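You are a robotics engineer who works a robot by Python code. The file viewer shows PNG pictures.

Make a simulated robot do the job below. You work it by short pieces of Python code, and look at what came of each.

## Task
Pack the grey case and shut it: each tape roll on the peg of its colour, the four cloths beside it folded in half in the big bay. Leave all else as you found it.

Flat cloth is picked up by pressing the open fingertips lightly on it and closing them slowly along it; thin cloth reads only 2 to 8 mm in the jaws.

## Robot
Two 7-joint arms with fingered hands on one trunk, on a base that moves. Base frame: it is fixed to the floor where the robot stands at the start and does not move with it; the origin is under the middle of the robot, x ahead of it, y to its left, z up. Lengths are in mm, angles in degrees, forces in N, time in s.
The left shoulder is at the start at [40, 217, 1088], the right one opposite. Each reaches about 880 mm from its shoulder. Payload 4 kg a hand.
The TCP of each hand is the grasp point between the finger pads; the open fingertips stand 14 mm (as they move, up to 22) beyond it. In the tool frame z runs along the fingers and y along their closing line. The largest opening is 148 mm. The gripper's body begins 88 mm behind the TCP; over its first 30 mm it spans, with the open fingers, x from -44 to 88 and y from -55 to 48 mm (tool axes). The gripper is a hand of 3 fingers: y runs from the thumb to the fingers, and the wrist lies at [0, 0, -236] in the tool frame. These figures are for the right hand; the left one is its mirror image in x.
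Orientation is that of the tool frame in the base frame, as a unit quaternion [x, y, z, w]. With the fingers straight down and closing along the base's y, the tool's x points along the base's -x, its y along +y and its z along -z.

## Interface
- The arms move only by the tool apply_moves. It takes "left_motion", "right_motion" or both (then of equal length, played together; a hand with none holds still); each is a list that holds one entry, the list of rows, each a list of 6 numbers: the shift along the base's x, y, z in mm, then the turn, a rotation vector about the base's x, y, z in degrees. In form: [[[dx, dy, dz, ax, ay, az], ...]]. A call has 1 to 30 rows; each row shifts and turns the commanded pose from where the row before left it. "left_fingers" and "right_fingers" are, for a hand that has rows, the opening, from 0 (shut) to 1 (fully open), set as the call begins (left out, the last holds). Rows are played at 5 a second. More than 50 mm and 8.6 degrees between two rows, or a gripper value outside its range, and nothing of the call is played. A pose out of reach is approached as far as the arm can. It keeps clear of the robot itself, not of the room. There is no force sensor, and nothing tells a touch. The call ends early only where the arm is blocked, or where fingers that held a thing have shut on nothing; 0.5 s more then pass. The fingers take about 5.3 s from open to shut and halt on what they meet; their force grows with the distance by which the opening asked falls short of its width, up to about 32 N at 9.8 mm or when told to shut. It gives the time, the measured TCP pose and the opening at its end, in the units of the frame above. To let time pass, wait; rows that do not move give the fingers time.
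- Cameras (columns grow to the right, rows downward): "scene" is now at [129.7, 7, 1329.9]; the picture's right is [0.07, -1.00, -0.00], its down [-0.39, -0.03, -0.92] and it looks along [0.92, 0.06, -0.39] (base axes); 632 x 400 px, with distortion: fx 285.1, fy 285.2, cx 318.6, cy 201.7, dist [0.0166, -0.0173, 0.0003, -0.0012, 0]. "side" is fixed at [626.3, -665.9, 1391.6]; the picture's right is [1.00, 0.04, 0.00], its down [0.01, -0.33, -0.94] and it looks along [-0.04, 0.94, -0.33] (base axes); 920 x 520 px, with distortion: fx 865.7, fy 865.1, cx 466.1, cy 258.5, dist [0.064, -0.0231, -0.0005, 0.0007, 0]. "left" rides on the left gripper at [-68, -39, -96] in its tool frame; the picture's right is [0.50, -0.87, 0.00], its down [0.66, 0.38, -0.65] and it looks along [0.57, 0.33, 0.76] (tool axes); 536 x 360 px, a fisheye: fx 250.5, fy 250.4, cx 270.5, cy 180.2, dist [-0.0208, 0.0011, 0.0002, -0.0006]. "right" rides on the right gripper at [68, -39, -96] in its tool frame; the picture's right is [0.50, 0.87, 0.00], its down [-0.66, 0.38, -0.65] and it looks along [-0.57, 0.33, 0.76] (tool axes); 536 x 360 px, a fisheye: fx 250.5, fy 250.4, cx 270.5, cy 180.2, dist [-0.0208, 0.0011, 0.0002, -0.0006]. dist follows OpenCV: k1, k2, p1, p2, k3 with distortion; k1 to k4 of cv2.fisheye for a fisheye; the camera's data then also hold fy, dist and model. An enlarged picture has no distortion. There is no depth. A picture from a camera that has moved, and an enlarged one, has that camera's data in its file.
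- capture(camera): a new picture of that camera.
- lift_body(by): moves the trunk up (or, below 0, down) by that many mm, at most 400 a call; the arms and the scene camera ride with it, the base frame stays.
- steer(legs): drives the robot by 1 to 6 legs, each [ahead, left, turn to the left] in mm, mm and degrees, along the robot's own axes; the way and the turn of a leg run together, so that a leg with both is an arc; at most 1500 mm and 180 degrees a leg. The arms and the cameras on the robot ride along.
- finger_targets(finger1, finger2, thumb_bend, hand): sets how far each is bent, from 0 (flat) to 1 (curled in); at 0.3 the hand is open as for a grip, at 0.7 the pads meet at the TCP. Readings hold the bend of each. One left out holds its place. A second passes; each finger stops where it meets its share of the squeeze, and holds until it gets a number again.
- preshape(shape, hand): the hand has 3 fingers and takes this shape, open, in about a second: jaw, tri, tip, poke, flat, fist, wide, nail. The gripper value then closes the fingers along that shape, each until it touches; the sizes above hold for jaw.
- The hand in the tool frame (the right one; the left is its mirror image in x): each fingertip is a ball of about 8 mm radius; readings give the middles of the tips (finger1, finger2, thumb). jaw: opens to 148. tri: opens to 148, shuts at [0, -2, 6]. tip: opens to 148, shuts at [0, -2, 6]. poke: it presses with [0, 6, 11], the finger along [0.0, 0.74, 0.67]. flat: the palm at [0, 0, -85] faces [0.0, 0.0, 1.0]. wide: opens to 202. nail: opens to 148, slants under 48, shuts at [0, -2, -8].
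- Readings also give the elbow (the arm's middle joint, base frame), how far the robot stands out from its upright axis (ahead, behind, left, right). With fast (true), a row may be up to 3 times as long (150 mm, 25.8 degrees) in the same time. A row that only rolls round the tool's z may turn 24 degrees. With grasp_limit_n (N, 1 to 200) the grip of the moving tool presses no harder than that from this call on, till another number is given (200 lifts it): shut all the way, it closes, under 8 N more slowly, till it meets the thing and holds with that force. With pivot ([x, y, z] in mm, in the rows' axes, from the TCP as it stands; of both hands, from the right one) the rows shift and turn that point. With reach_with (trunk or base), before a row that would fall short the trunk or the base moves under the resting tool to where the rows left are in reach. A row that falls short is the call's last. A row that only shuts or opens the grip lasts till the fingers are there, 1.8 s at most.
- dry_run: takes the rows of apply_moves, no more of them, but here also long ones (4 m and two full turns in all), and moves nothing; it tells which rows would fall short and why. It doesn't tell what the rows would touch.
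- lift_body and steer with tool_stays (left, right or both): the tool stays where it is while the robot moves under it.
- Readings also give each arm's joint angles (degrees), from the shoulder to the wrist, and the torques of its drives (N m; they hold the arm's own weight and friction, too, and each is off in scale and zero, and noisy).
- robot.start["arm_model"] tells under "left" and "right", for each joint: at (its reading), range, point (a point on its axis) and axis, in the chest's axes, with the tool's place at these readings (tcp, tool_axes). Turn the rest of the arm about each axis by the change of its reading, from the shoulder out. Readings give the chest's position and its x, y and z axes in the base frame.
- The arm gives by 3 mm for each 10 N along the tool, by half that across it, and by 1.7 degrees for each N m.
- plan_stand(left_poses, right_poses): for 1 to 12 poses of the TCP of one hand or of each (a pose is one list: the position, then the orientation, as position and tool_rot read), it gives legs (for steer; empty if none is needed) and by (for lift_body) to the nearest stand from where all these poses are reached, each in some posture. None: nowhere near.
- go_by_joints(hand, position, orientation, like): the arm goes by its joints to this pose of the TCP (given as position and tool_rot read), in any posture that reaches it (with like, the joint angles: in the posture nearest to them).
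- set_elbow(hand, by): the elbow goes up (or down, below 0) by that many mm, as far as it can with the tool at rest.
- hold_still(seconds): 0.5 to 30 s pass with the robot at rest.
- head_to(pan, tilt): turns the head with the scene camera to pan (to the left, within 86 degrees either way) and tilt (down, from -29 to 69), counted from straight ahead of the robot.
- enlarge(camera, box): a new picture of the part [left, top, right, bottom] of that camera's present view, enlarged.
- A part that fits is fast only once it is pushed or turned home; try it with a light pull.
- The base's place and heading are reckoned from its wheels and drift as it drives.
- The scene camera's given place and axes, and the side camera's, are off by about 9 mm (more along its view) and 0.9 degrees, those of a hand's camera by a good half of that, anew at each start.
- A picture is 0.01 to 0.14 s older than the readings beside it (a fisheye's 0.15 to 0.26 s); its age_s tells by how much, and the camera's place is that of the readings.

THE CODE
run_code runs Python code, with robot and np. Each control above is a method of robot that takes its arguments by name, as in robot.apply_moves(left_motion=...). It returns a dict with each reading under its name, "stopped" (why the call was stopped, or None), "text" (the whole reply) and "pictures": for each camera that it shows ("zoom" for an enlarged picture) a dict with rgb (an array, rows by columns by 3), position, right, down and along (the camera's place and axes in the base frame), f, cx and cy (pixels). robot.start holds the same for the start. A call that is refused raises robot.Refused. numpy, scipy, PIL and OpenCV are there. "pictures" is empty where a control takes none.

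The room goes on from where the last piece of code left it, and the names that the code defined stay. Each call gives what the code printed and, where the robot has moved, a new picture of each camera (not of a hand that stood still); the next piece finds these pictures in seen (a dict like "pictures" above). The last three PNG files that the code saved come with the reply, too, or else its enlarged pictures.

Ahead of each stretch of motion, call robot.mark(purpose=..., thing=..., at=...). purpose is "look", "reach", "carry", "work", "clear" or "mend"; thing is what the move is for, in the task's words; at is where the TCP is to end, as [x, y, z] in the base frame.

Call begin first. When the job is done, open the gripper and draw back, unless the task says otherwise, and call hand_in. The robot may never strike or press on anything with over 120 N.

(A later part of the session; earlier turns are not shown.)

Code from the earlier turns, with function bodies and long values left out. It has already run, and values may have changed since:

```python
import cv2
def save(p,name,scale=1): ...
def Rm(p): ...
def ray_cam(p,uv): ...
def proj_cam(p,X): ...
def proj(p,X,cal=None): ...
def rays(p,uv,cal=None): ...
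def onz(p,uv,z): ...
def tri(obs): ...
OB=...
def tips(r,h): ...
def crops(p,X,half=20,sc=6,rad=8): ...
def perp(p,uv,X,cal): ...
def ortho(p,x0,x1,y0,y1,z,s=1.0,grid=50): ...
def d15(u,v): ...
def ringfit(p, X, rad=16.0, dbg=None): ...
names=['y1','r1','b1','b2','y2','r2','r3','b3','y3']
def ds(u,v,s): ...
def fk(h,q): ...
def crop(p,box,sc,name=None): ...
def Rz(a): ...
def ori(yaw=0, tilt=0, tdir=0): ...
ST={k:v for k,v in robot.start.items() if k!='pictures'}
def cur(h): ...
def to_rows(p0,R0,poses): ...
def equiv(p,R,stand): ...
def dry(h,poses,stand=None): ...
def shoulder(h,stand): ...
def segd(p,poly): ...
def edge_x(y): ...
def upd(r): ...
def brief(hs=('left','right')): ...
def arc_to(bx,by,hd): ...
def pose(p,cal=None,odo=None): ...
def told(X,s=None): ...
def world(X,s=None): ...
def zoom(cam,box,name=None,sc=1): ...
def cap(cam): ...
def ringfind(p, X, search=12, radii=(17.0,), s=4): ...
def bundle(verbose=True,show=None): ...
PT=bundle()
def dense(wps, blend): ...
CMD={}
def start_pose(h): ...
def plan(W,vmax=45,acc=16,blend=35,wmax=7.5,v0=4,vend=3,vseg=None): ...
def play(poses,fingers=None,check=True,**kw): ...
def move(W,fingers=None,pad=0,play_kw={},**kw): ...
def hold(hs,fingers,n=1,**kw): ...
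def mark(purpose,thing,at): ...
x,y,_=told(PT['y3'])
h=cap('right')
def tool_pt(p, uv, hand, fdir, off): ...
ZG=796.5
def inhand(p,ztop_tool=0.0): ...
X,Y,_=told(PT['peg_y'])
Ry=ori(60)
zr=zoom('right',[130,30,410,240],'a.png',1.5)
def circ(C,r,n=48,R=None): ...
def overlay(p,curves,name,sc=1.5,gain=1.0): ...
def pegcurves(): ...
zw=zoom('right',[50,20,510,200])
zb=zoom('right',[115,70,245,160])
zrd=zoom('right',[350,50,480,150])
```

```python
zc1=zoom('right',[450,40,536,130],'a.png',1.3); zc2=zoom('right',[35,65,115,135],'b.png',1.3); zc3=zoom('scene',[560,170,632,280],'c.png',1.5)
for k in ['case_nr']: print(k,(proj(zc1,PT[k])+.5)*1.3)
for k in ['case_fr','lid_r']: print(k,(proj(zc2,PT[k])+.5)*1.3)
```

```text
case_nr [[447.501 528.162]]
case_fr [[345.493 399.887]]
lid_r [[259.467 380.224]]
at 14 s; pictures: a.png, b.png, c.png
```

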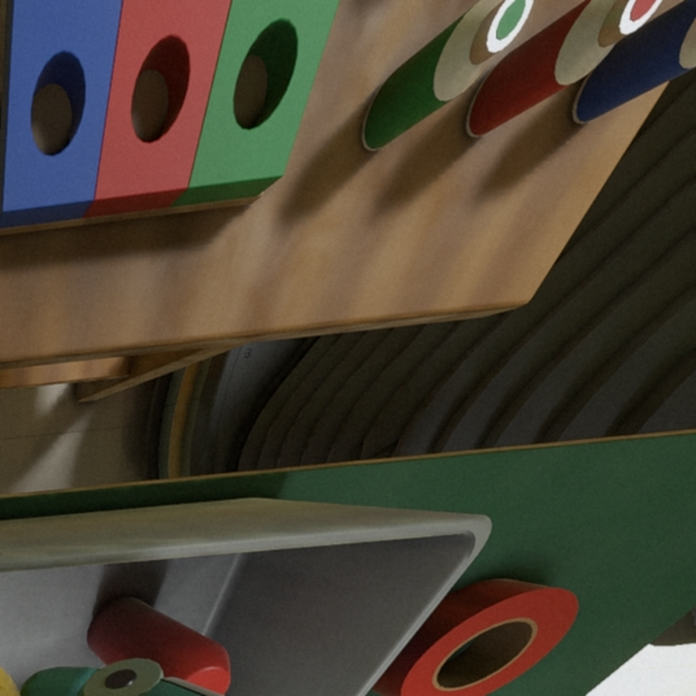

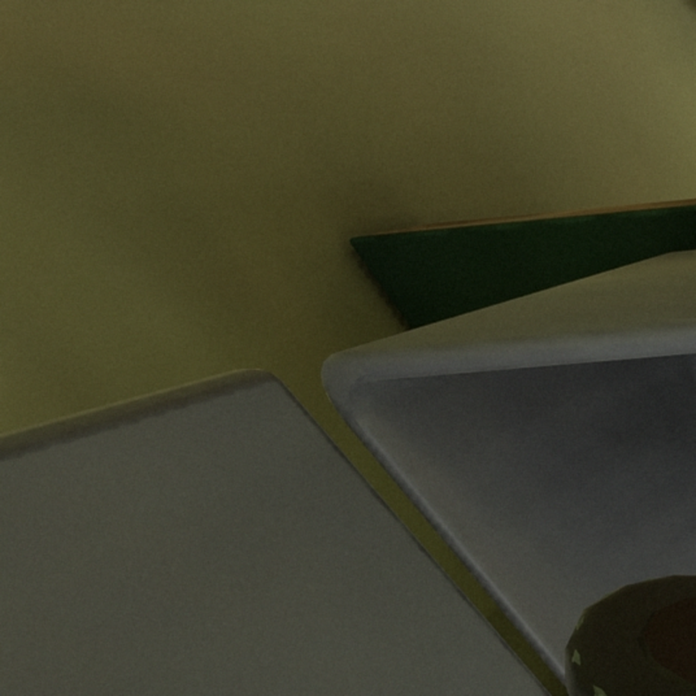

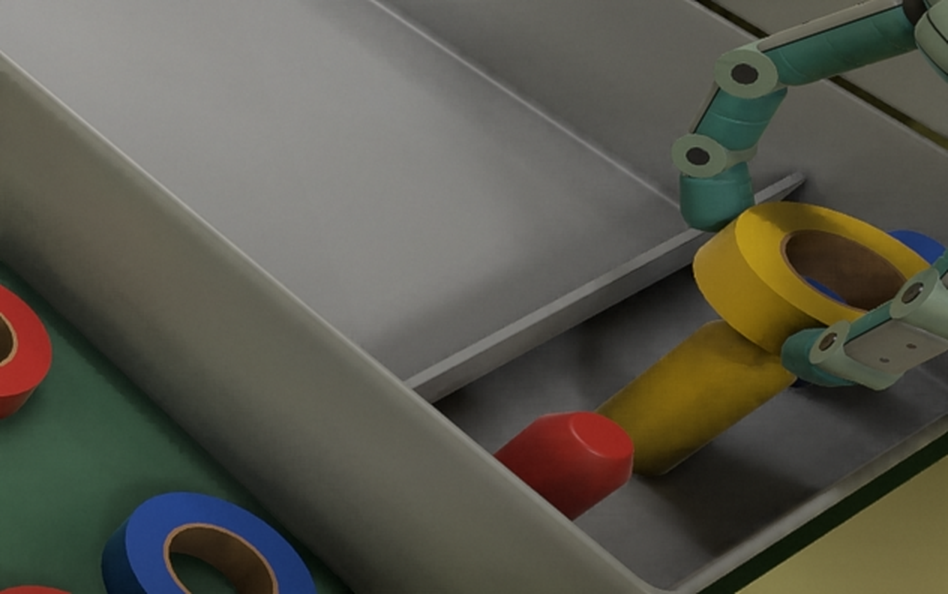

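```python
d13=lambda u,v: ds(u,v,1.3)
OB['case_nr']+=[(zc1,d13(483,525))]; OB['case_fr']+=[(zc2,d13(335,370))]; OB['lid_r']+=[(zc2,d13(271,375))]
OB['peg_y']+=[(zr,d15(451,428))]; OB['peg_b']+=[(zb,d13(221,492))]; OB['peg_r']+=[(zrd,d13(330,491))]
A,sc_=ringfind(zc1,PT['b1'],8); print('ring in zc1',A-PT['b1'],sc_)
for n in ['b3','r1','r2']:
    A,sc_=ringfind(h,PT[n],4)
    if n=='b3': OB[n]+=[(h,tuple(proj(h,A)[0]))]
A,sc_=ringfind(h,PT['y3'],4); OB['y3']+=[(h,tuple(proj(h,A)[0]))]
print('finger2 pred',(proj(zc3,world(tips(ST,'right')[1]))+.5)*1.5,'roll pred',(proj(zc3,world(cur('right')[0]+[0,0,2.5]))+.5)*1.5)
PT=bundle(show=['peg_r','peg_y','peg_b','case_nr','case_fr','lid_r','div_f','case_nl','case_fl']+names)
print('finger2 pred',(proj(zc3,world(tips(ST,'right')[1]))+.5)*1.5,'roll pred',(proj(zc3,world(cur('right')[0]+[0,0,2.5]))+.5)*1.5)
overlay(zr,pegcurves(),'a.png',1.5,1.6); overlay(zc3,pegcurves()+[circ(world(cur('right')[0]+[0,0,2.5]),r) for r in (17,31)],'b.png',1.5,1.3)
print([ (z,inhand(zr,z)) for z in (-4,-3,-2,-1)])
```

```text
ring in zc1 [-7.875 -6.125  0.   ] 3.274845062759181
finger2 pred [[732.207 211.379]] roll pred [[856.759 271.961]]
scene [ 2.9  -0.8  -2.38 -0.07  0.21 -0.02] [0.9  0.79 0.77 0.09 0.1  0.06]
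side [ 2.05  3.76  7.94 -0.25 -0.04  0.09] [1.88 1.32 1.98 0.08 0.12 0.1 ]
left [ 2.7   4.95  3.52 -0.02  0.01  0.61] [0.9  0.86 1.06 0.19 0.19 0.2 ]
right [-8.51  3.86  8.94  0.06 -0.02  0.7 ] [0.68 0.61 0.79 0.06 0.08 0.07]
zt 780.58 1.02 cost 50.8 odo {0: array([0., 0., 0.]), 1: array([-0.333, -4.257,  0.043])}
y1 [521.5 183.4 799.5] [0.2, 0.4, 1.0, 1.4, 0.1]
case_nl [576.2 204.2 864.6] [0.6, 0.5, 0.9, 2.1]
peg_b [ 837.5 -110.1  853.8] [0.9, 0.5, 0.4, 0.4, 0.1]
peg_y [ 742.2 -116.6  856.3] [0.2, 0.8, 0.1, 0.6, 0.7]
peg_r [ 647.4 -123.4  857.7] [0.8, 0.4, 0.3, 0.6, 0.4]
case_nr [ 603.6 -172.3  863.8] [0.7, 0.3, 0.6, 0.6, 0.4]
case_fr [ 889.6 -152.5  860.5] [1.0, 1.1, 2.3, 0.7]
div_f [878.9 -60.9 826.7] [0.3, 0.1, 2.6, 0.4]
lid_r [ 890.7 -154.5  867.2] [0.0, 0.8, 3.2, 0.1]
r1 [532.   13.1 799.5] [0.2, 0.6, 0.7, 0.7]
b1 [ 543.8 -102.2  799.5] [0.4, 0.9, 0.3, 0.6]
b2 [449.  127.1 799.6] [0.1, 0.2, 0.9, 1.0]
y2 [457.4   7.9 799.6] [0.1, 0.4, 0.6, 0.5]
r2 [ 465.9 -111.4  799.5] [0.3, 0.7, 0.2, 0.4]
r3 [374.5 122.  799.7] [0.1, 0.2, 1.0, 1.0]
b3 [377.3 -10.9 799.5] [0.1, 0.5, 0.5, 0.6, 0.9]
y3 [ 391.3 -116.6  799.6] [0.3, 0.7, 0.3, 0.3, 0.3]
case_fl [857.2 224.  865.5] [1.3, 1.1, 0.7]
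finger2 pred [[729.391 208.06 ]] roll pred [[853.734 268.404]]
[(-4, (array([ 0.9, -0.1, -4. ]), np.float64(8.7))), (-3, (array([ 0.5,  0.6, -3. ]), np.float64(10.3))), (-2, (array([ 0.1,  1.1, -2. ]), np.float64(11.0))), (-1, (array([-0.5,  1.6, -1. ]), np.float64(10.0)))]
at 14 s; pictures: a.png, b.png
```

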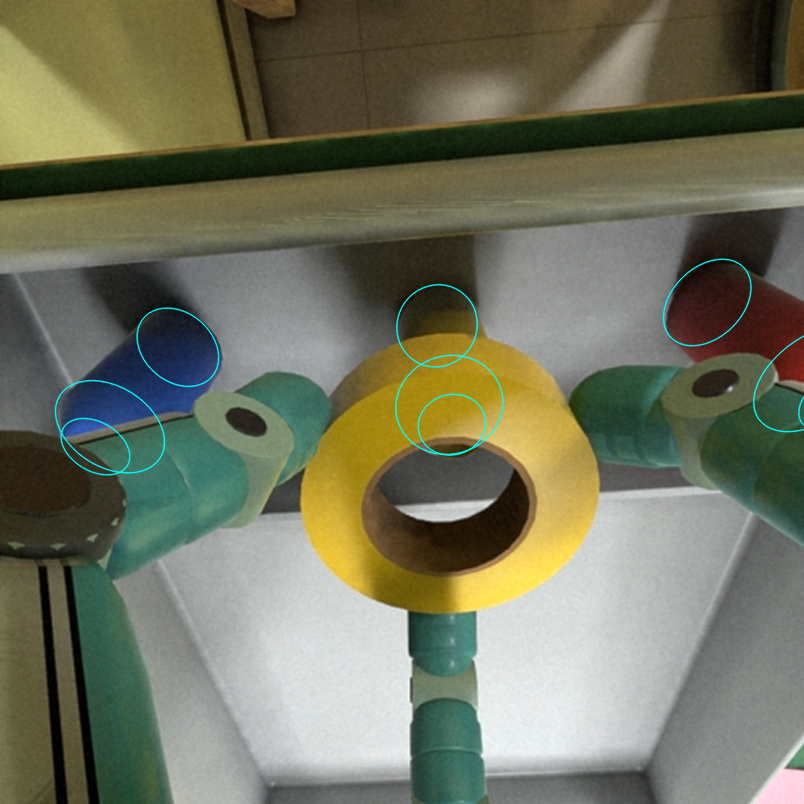

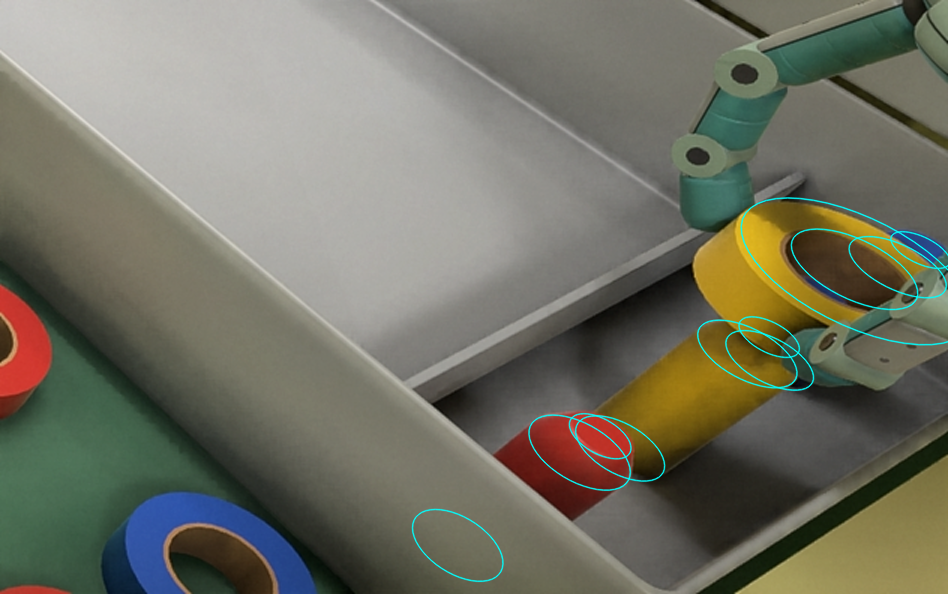

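```python
def rebase(*hs):
    for h in hs: CMD[h]=(cur(h)[0],CMD[h][1]) if h in CMD else cur(h)
ZT=780.6
rebase('right')
def pegxy(k,R):
    X=told(PT['peg_'+k]); off=R.apply([0.1,0.8,0]); return X[0]-off[0],X[1]-off[1]
X,Y=pegxy('y',Ry)
mark('carry','yellow tape roll',[X,Y,848])
r=move({'right':[([X,Y,879],Ry),([X,Y,848],Ry)]},vmax=10,blend=3)
zr=zoom('right',[130,30,410,240],'a.png',1.5)
```

```text
right: 5 rows, at [ 743.8 -113.   848.2], off [0.4 0.2 0.2], 0.4 deg, w 57.2, t 15.1
at 15 s; pictures: scene, right, side, a.png
```

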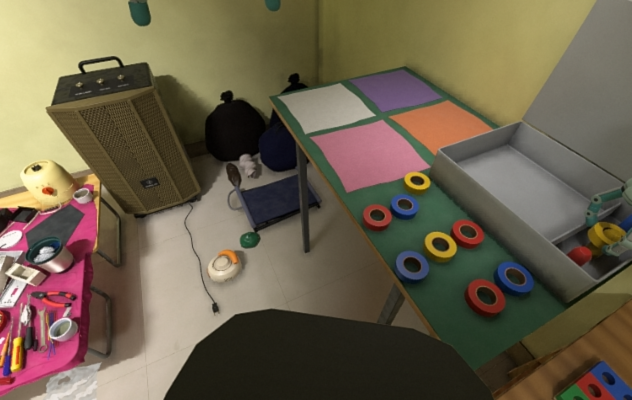

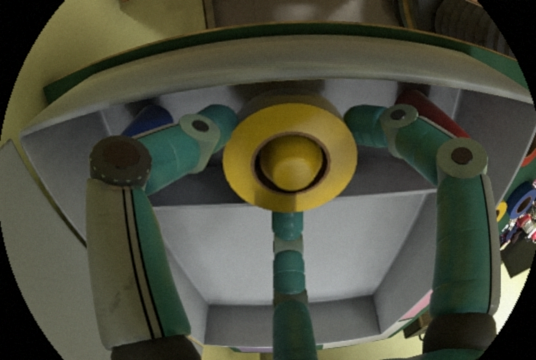

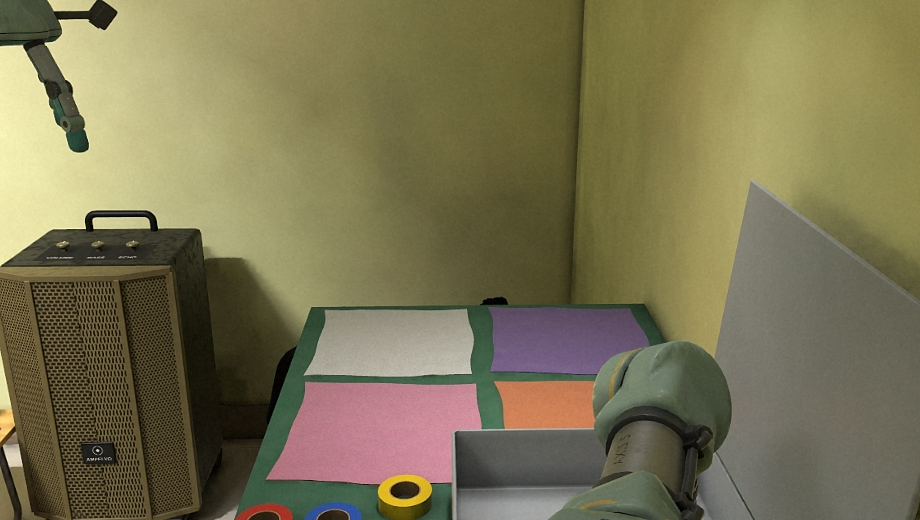

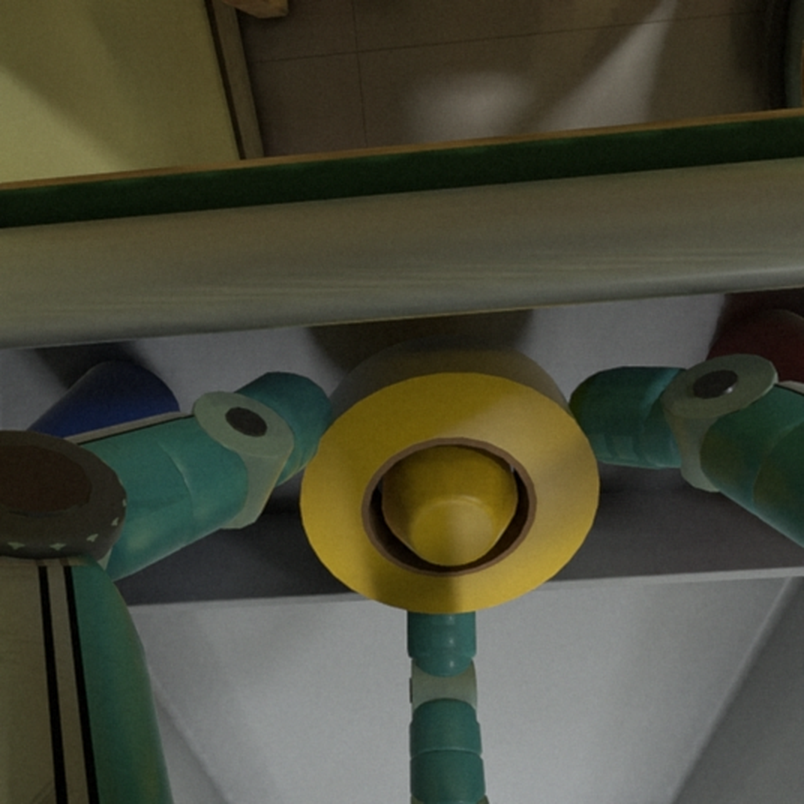

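```python
brief(['right'])
OB['peg_y']+=[(zr,d15(452,531))]
mark('clear','yellow tape roll',[X,Y,890])
r=hold(['right'],{'right':68},1)
zr1=zoom('right',[130,30,410,240],'a.png',1.2)
```

```text
right [ 743.8 -113.   848.2] z [ 0.    -0.004 -1.   ] yaw 59.7 w 57.2 elbow [635.0, -374.0, 1094.0] q [91.4, 66.1, -92.7, 79.7, -123.8, 107.6, 70.0]
t 15.1 base [57.9, -298.0, 60.8] chest [64.0, -294.2, 1090.0]
 right: 1 rows, at [ 743.8 -113.1  848.5], off [0.4 0.1 0.5], 0.2 deg, w 67.5, t 16.2
at 16 s; pictures: scene, right, side, a.png
```

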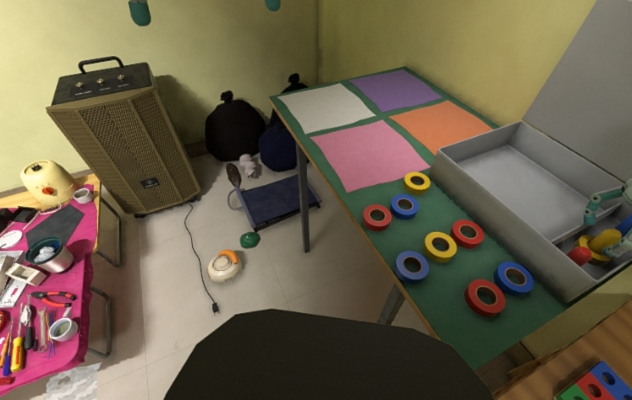

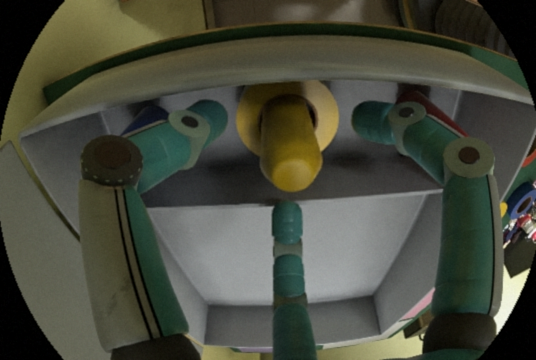

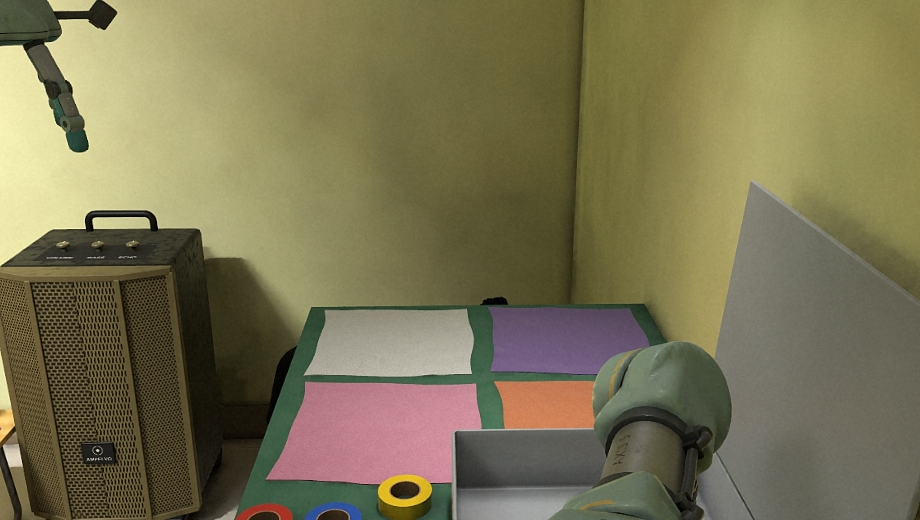

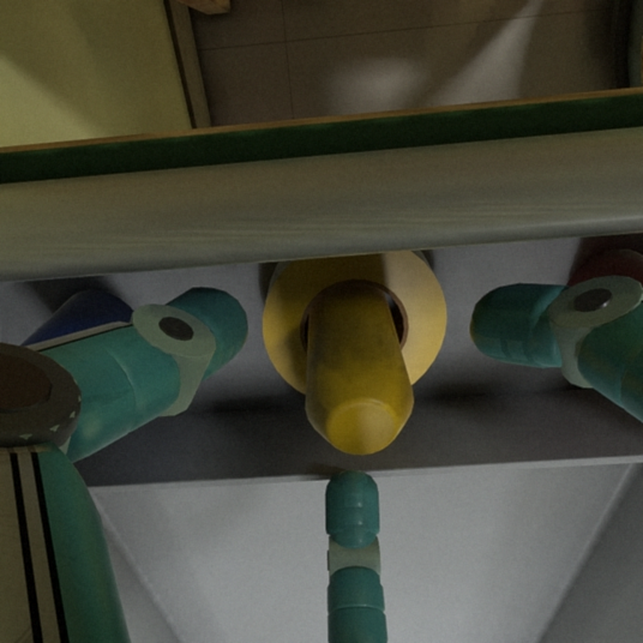

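```python
PT=bundle(False); print({k:PT[k].round(1) for k in ['peg_r','peg_y','peg_b']})
ZG=798.3; ZTR=899
PO={'y':ori(60),'r':ori(76.4),'b':ori(46,6,4.4)}; PZ={'y':848,'r':859,'b':859}
CN={'y':'yellow','r':'red','b':'blue'}
def wallx(y): return 603.6-(y+172)*0.0745
def pick(n,yaw,tilt=0):
    x,y,_=told(PT[n]); p0,R0=start_pose('right'); Rg=ori(yaw,tilt,4.4)
    mark('reach',CN[n[0]]+' tape roll',[x,y,ZG])
    near=wallx(y)-x<110
    zc=ZTR-6
    wps=[([p0[0],p0[1],zc+4],R0),([x,y,zc+(6 if near else -10)],Rg),([x,y,ZG],Rg)]
    move({'right':wps},{'right':70},blend=[14,28 if near else 45],vseg=[45,45,26])
    hold(['right'],{'right':40},1,grasp_limit_n=14)
    assert 52<ST['right_width']<62, 'grip?'
def carry(n,stop=False):
    k=n[0]; p0,R0=start_pose('right'); Rp=PO[k]; X,Y=pegxy(k,Rp)
    if k=='b': off=Rp.apply([0,0,7]); X-=off[0]; Y-=off[1]
    near=wallx(p0[1])-p0[0]<110
    mark('carry',CN[k]+' tape roll',[X,Y,PZ[k]])
    wps=[([p0[0],p0[1],ZTR+(4 if near else 0)],R0),([X,Y,ZTR+2],Rp),([X,Y,882],Rp)]
    bl=[22 if near else 45,16]; vs=[45,45,22]
    if not stop: wps+=[([X,Y,PZ[k]],Rp)]; bl+=[0]; vs+=[10]
    move({'right':wps},blend=bl,vseg=vs)
def release(n):
    p0,_=start_pose('right'); mark('clear',CN[n[0]]+' tape roll',[p0[0],p0[1],ZTR])
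    hold(['right'],{'right':69},1)
pick('r2',46)
z0=zoom('right',[130,30,410,240]); print([ (z,inhand(z0,z)) for z in (-3,-2,-1)])
carry('r2',stop=True)
zr=zoom('right',[130,30,410,240]); overlay(zr,pegcurves(),'a.png',1.5,1.6)
zc3=zoom('scene',[530,170,632,310]); overlay(zc3,pegcurves(),'b.png',1.5,1.3)
```

```text
{'peg_r': array([ 647.5, -123.4,  857.7]), 'peg_y': array([ 742.1, -116.6,  856.4]), 'peg_b': array([ 837.5, -110.1,  853.8])}
 right: 12 rows, at [ 465.4 -107.5  798.8], off [-0.9 -0.   0.5], 0.2 deg, w 69.5, t 19.1
 right: 1 rows, at [ 465.5 -107.4  798.8], off [-0.8  0.1  0.5], 0.2 deg, w 57.1, t 20.1
[(-3, (array([ 1. ,  0.5, -3. ]), np.float64(8.5))), (-2, (array([-0.3,  1. , -2. ]), np.float64(10.4))), (-1, (array([-0.9,  1.4, -1. ]), np.float64(11.4)))]
 right: 9 rows, at [ 648.8 -119.2  882.3], off [0.1 0.5 0.3], 0.0 deg, w 57.1, t 22.4
at 22 s; pictures: scene, right, side, a.png, b.png
```

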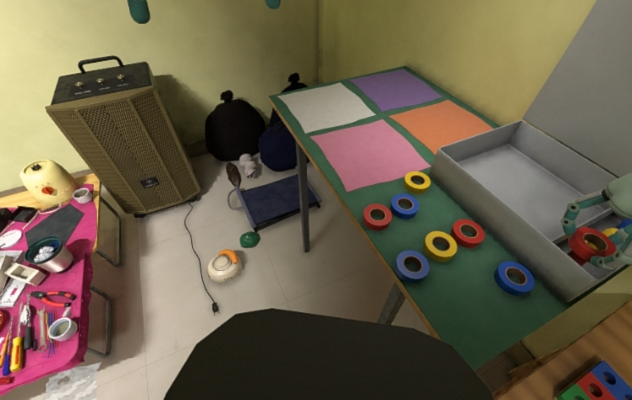

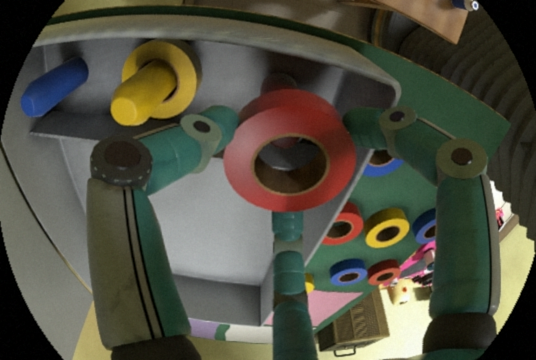

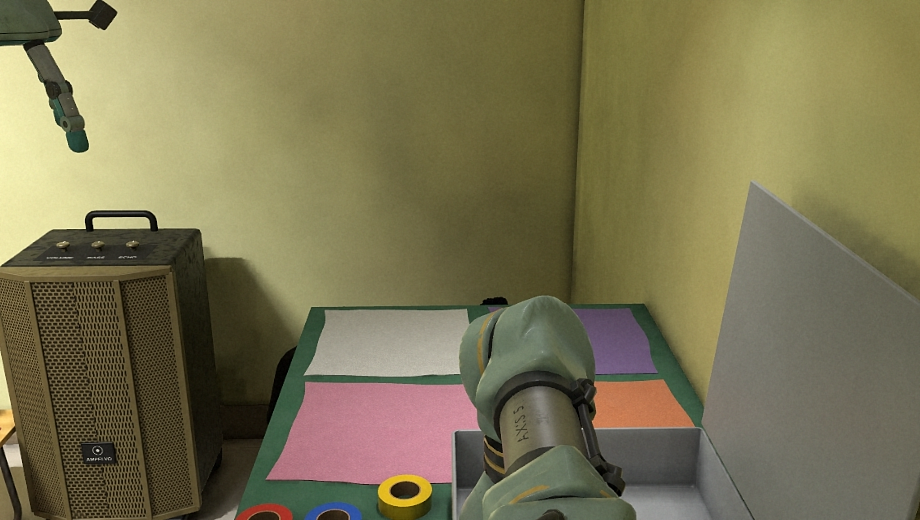

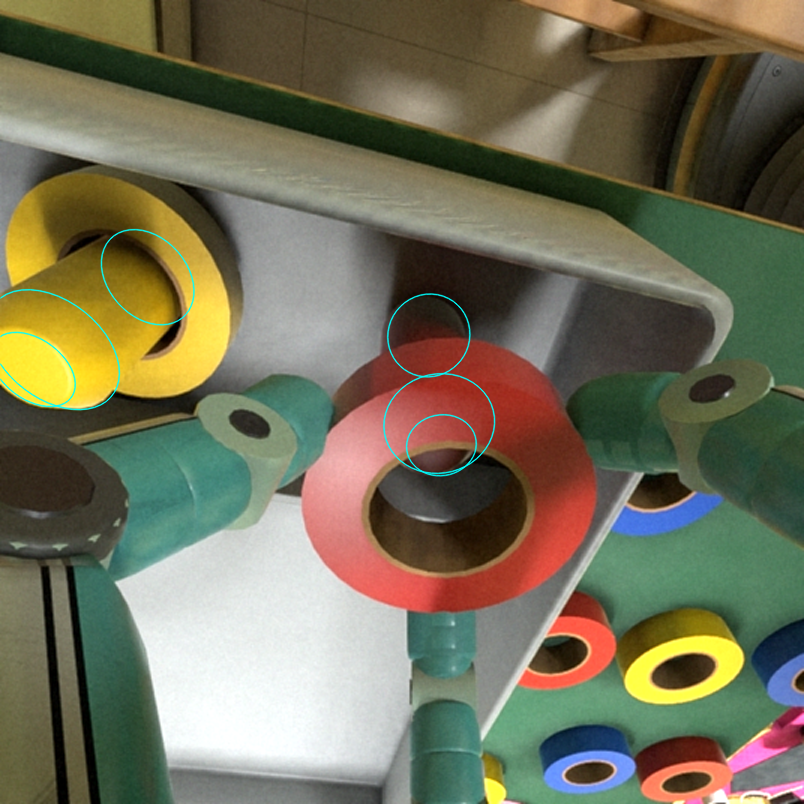

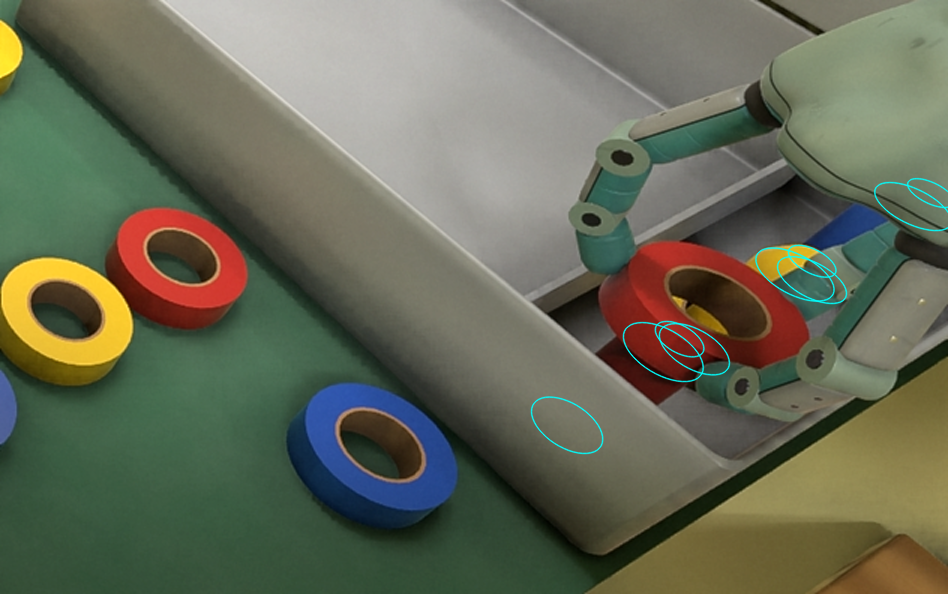

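```python
zb=zoom('right',[10,45,110,135]); overlay(zb,pegcurves(),'c.png',1.3,1.6)
X,Y=pegxy('r',PO['r'])
move({'right':[([X,Y,PZ['r']],PO['r'])]},vmax=10)
release('r2')
zr1=zoom('right',[130,30,410,240]); overlay(zr1,pegcurves(),'b.png',1.2,1.6)
```

```text
right: 3 rows, at [ 648.6 -119.3  859.3], off [-0.1  0.4  0.3], 0.0 deg, w 57.1, t 23.5
 right: 1 rows, at [ 648.8 -119.3  859.6], off [0.1 0.4 0.6], 0.0 deg, w 67.3, t 24.7
at 25 s; pictures: scene, right, side, c.png, b.png
```

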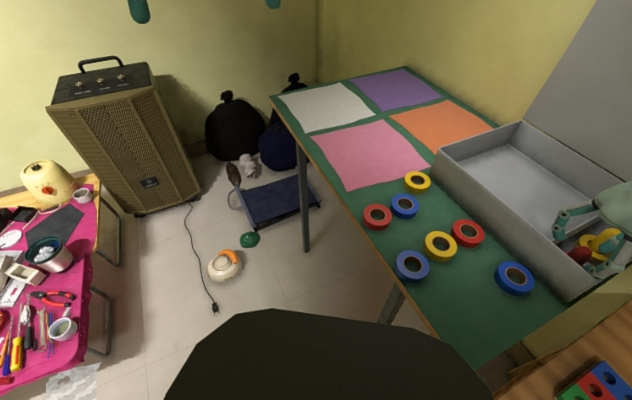

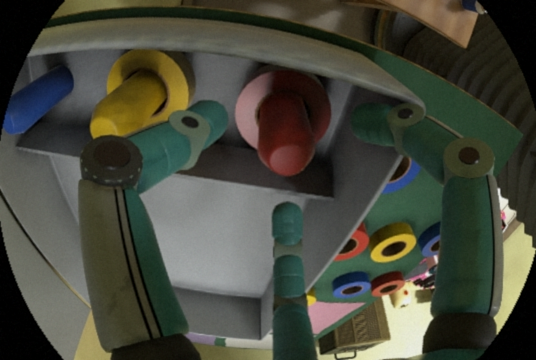

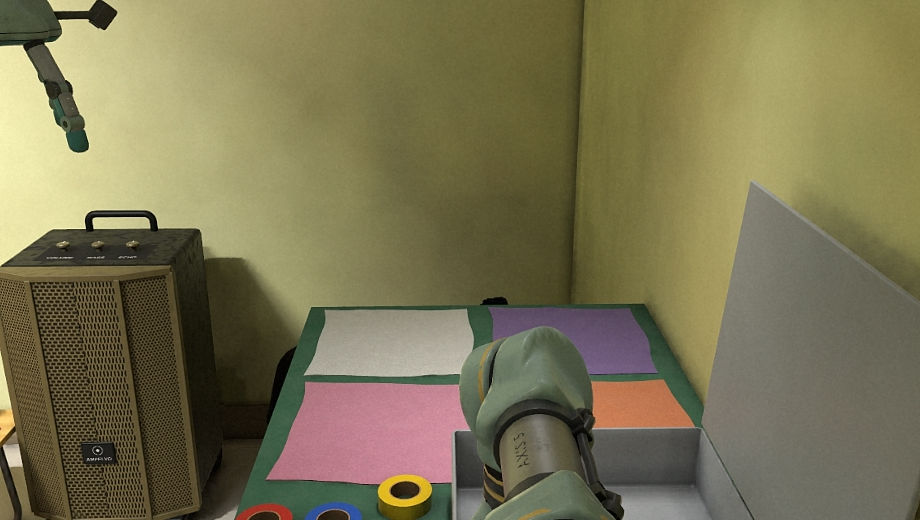

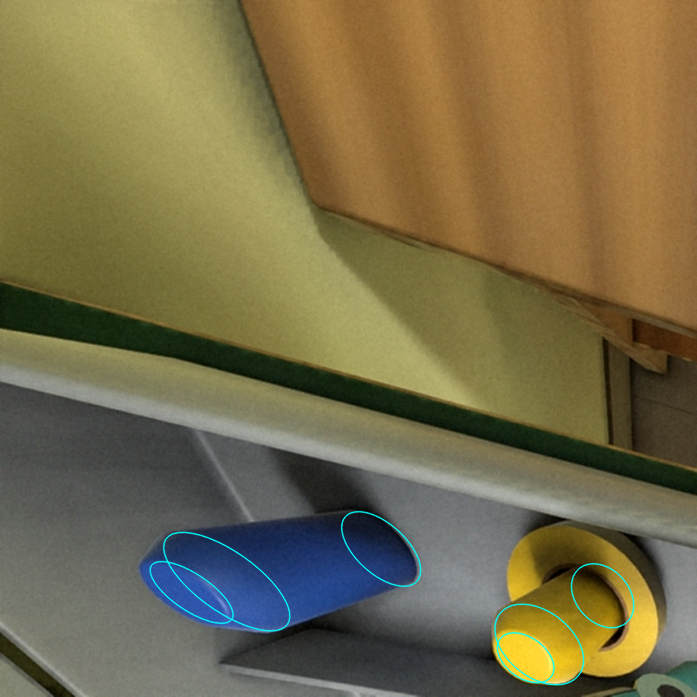

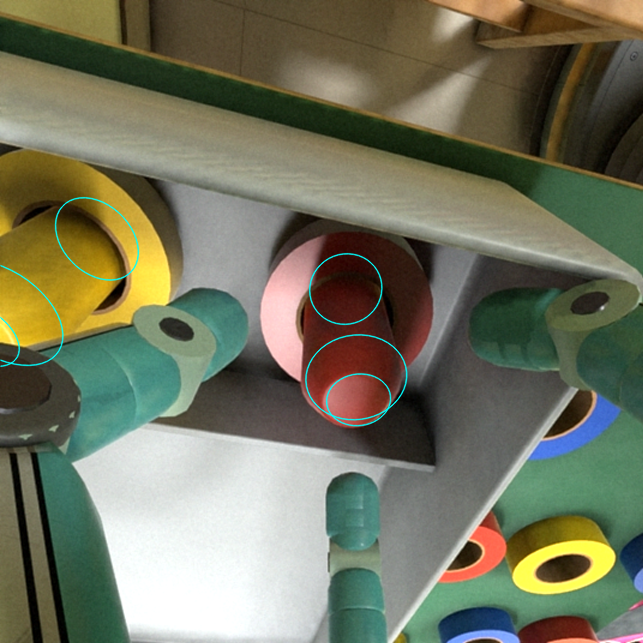

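```python
OB['peg_b']+=[(zb,d13(181,592))]; OB['peg_r']+=[(zr1,ds(356,397,1.2))]; OB['peg_y']+=[(zb,d13(523,655))]
OB['div_f']+=[(zb,d13(219,665))]
PT=bundle(False); print({k:PT[k].round(1) for k in ['peg_r','peg_y','peg_b','div_f','b1']})
pick('b1',35)
z0=zoom('right',[130,30,410,240]); print([ (z,inhand(z0,z)) for z in (-3,-2,-1)])
carry('b1',stop=True); brief(['right'])
zr=zoom('right',[60,30,410,260]); overlay(zr,pegcurves(),'a.png',1.5,1.6)
zc3=zoom('side',[600,250,920,520],'b.png')
```

```text
{'peg_r': array([ 648.2, -123.8,  857.6]), 'peg_y': array([ 742.4, -117.1,  856.8]), 'peg_b': array([ 837. , -110.6,  855.1]), 'div_f': array([880.8, -61.3, 826.7]), 'b1': array([ 544.5, -102.5,  799.3])}
 right: 13 rows, at [544.7 -98.  798.1], off [-0.4  0.1 -0.2], 0.2 deg, w 70.0, t 27.8
 right: 1 rows, at [544.7 -98.3 798. ], off [-0.4 -0.2 -0.3], 0.4 deg, w 58.5, t 28.9
[(-3, (array([-0.2,  0.7, -3. ]), np.float64(11.9))), (-2, (array([-0.6,  1.3, -2. ]), np.float64(12.9))), (-1, (array([-1.1,  1.7, -1. ]), np.float64(12.4)))]
 right: 12 rows, at [ 837.2 -106.2  881.6], off [-0.3  1.  -0.4], 0.1 deg, w 58.7, t 31.9
right [ 837.2 -106.2  881.6] z [ 0.103  0.009 -0.995] yaw 45.9 w 58.7 elbow [632.0, -327.0, 1108.0] q [95.2, 58.7, -93.7, 54.9, -127.1, 107.2, 66.6]
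t 31.9 base [57.9, -298.0, 60.8] chest [64.1, -294.1, 1089.9]
at 32 s; pictures: scene, right, side, a.png, b.png
```

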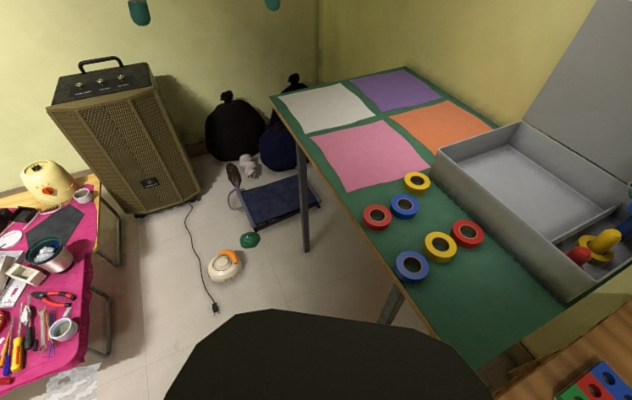

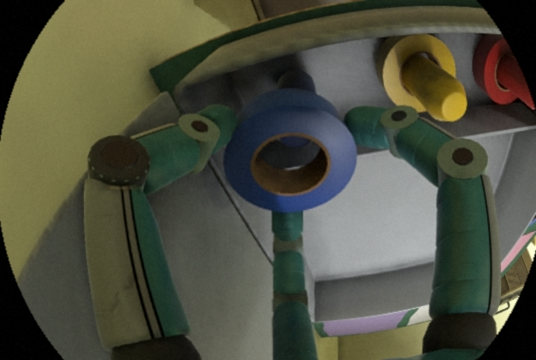

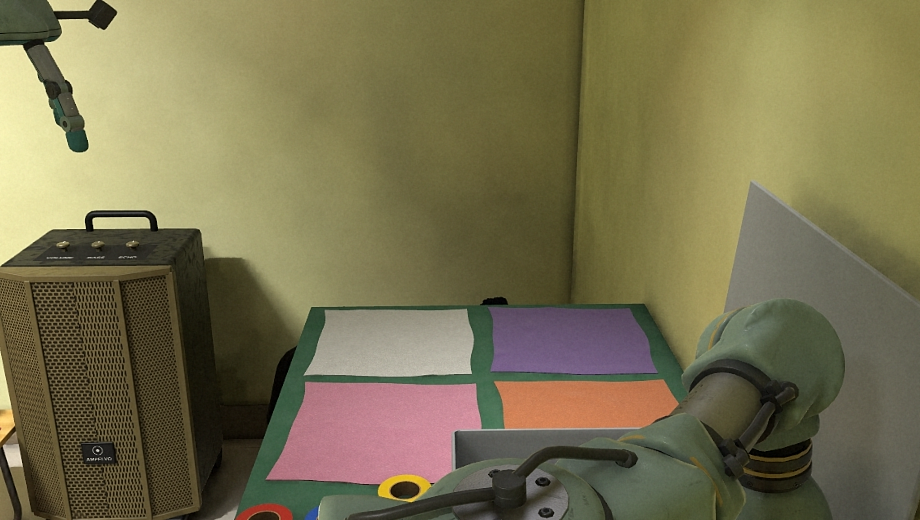

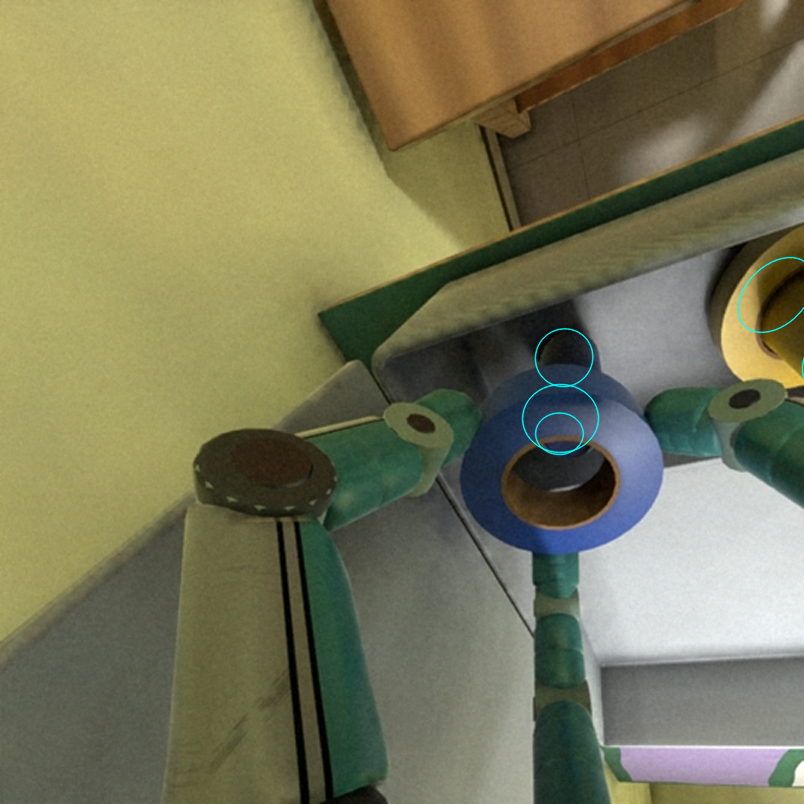

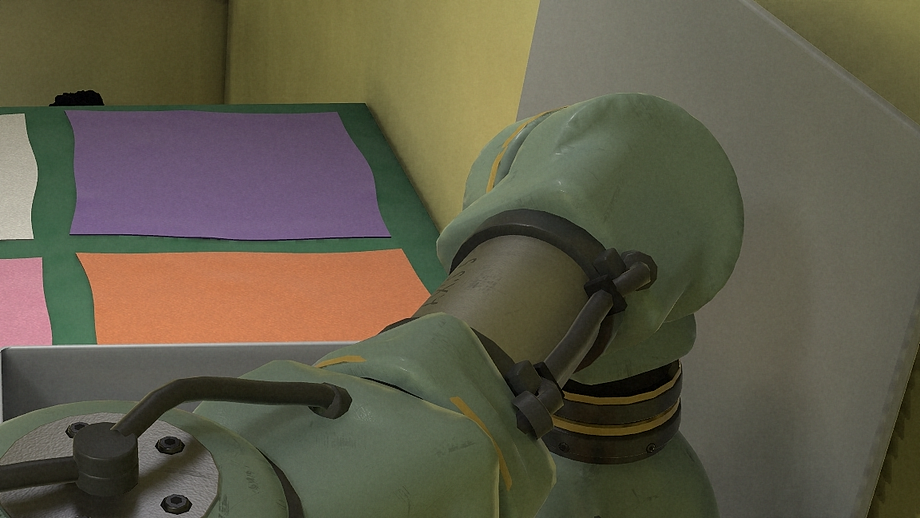

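```python
PO['b']=ori(44.5,8,4.4); PZ['b']=860
X,Y=pegxy('b',PO['b']); off=PO['b'].apply([0,0,7]); X-=off[0]; Y-=off[1]
move({'right':[([X,Y,PZ['b']],PO['b'])]},vmax=10)
zr0=zoom('right',[60,30,410,260]); overlay(zr0,pegcurves(),'a.png',1.2,1.6)
release('b1')
zr1=zoom('right',[60,30,410,260]); overlay(zr1,pegcurves(),'b.png',1.2,1.6)
```

```text
right: 3 rows, at [ 836.  -106.5  859.7], off [-1.2  0.7 -0.3], 0.3 deg, w 58.7, t 33.0
 right: 1 rows, at [ 837.1 -106.   859.6], off [-0.1  1.2 -0.4], 0.2 deg, w 68.0, t 34.1
at 34 s; pictures: scene, right, side, a.png, b.png
```

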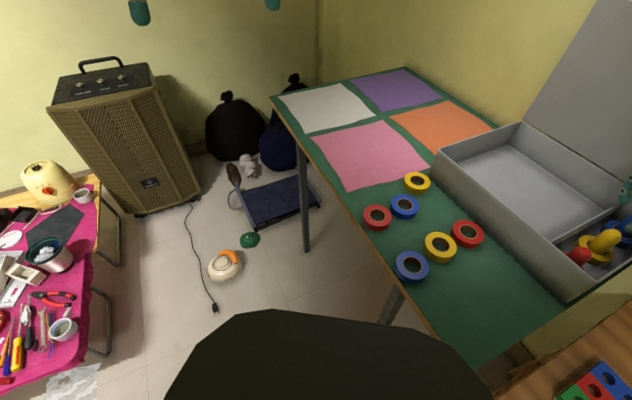

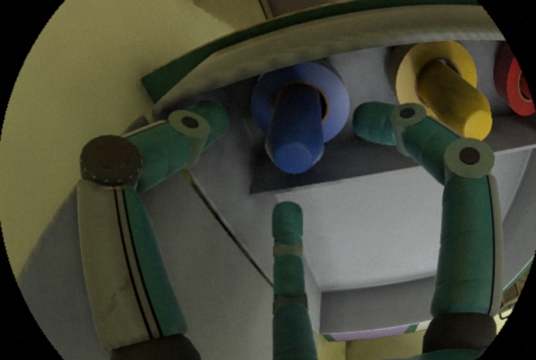

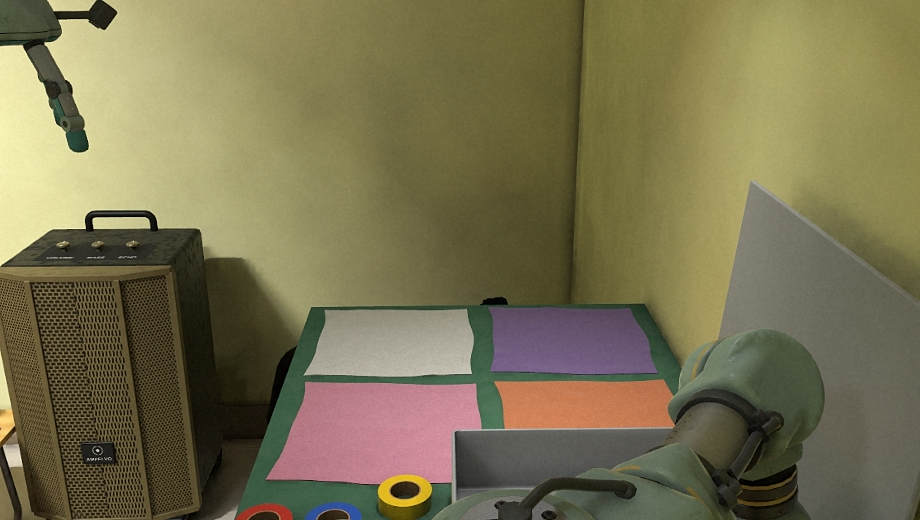

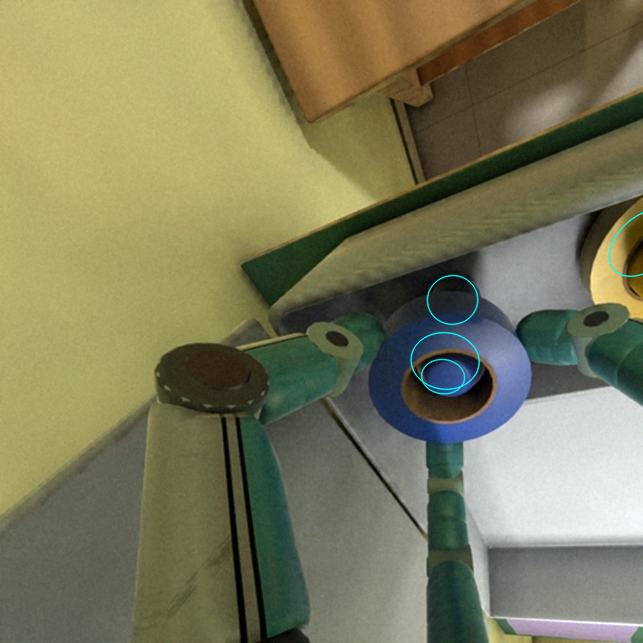

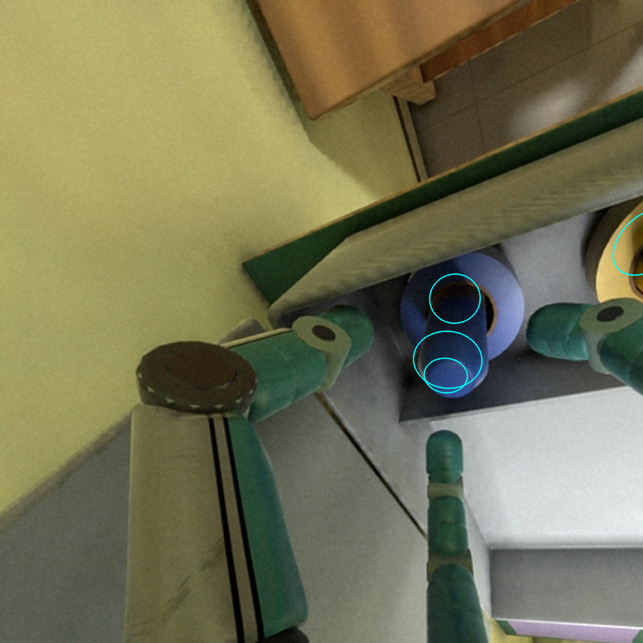

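```python
nb=onz(zr1,ds(456,380,1.2),856.5); print(nb, PT['peg_b'])
zt_=zoom('right',[230,70,360,190]); overlay(zt_,pegcurves()+[circ(nb,8.65)],'c.png',1.2,1.6)
```

```text
[ 832.875 -108.823  856.5  ] [ 837.045 -110.575  855.087]
at 34 s; pictures: c.png
```

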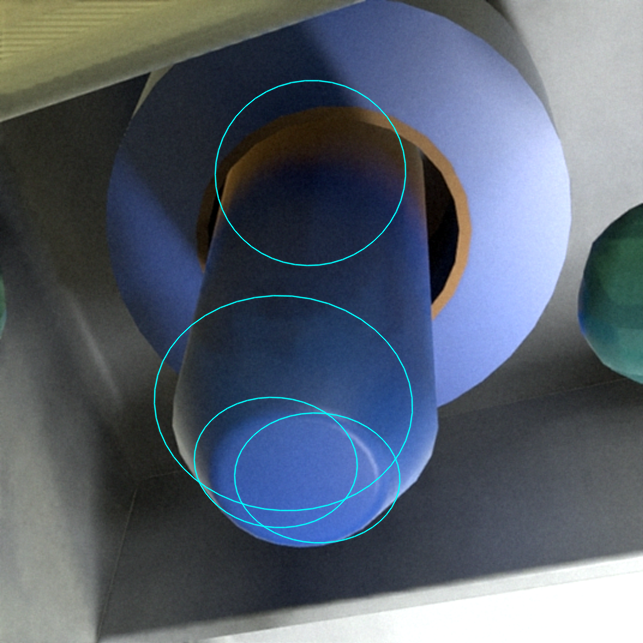

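```python
nb=onz(zt_,ds(298,482,1.2),856.5); print(nb); PT['peg_b']=nb
pick('b3',44); carry('b3')
za=zoom('right',[130,30,410,240]); overlay(za,pegcurves(),'a.png',1.0,1.6)
release('b3')
pick('y2',42); carry('y2')
zb=zoom('right',[130,30,410,240]); overlay(zb,pegcurves(),'b.png',1.0,1.6)
release('y2')
```

```text
[ 834.764 -108.984  856.5  ]
 right: 16 rows, at [378.7  -6.4 798.2], off [ 0.3  0.2 -0.1], 0.2 deg, w 69.7, t 38.6
 right: 1 rows, at [378.8  -6.5 797.8], off [ 0.4  0.1 -0.5], 0.3 deg, w 57.2, t 39.7
 right: 18 rows, at [ 835.8 -105.8  859.7], off [ 0.8 -0.2 -0.3], 0.4 deg, w 57.4, t 43.9
 right: 1 rows, at [ 835.5 -105.8  859.7], off [ 0.5 -0.2 -0.3], 0.2 deg, w 68.6, t 45.9
 right: 15 rows, at [459.   12.5 798.4], off [0.3 0.3 0.1], 0.2 deg, w 70.2, t 50.1
 right: 1 rows, at [459.3  12.6 798.2], off [ 0.6  0.4 -0.1], 0.1 deg, w 57.8, t 51.1
 right: 15 rows, at [ 743.3 -112.9  848.3], off [-0.4  0.4  0.3], 0.1 deg, w 57.8, t 55.4
 right: 1 rows, at [ 743.3 -113.1  848.7], off [-0.4  0.2  0.7], 0.0 deg, w 67.7, t 56.4
at 56 s; pictures: scene, right, side, a.png, b.png
```

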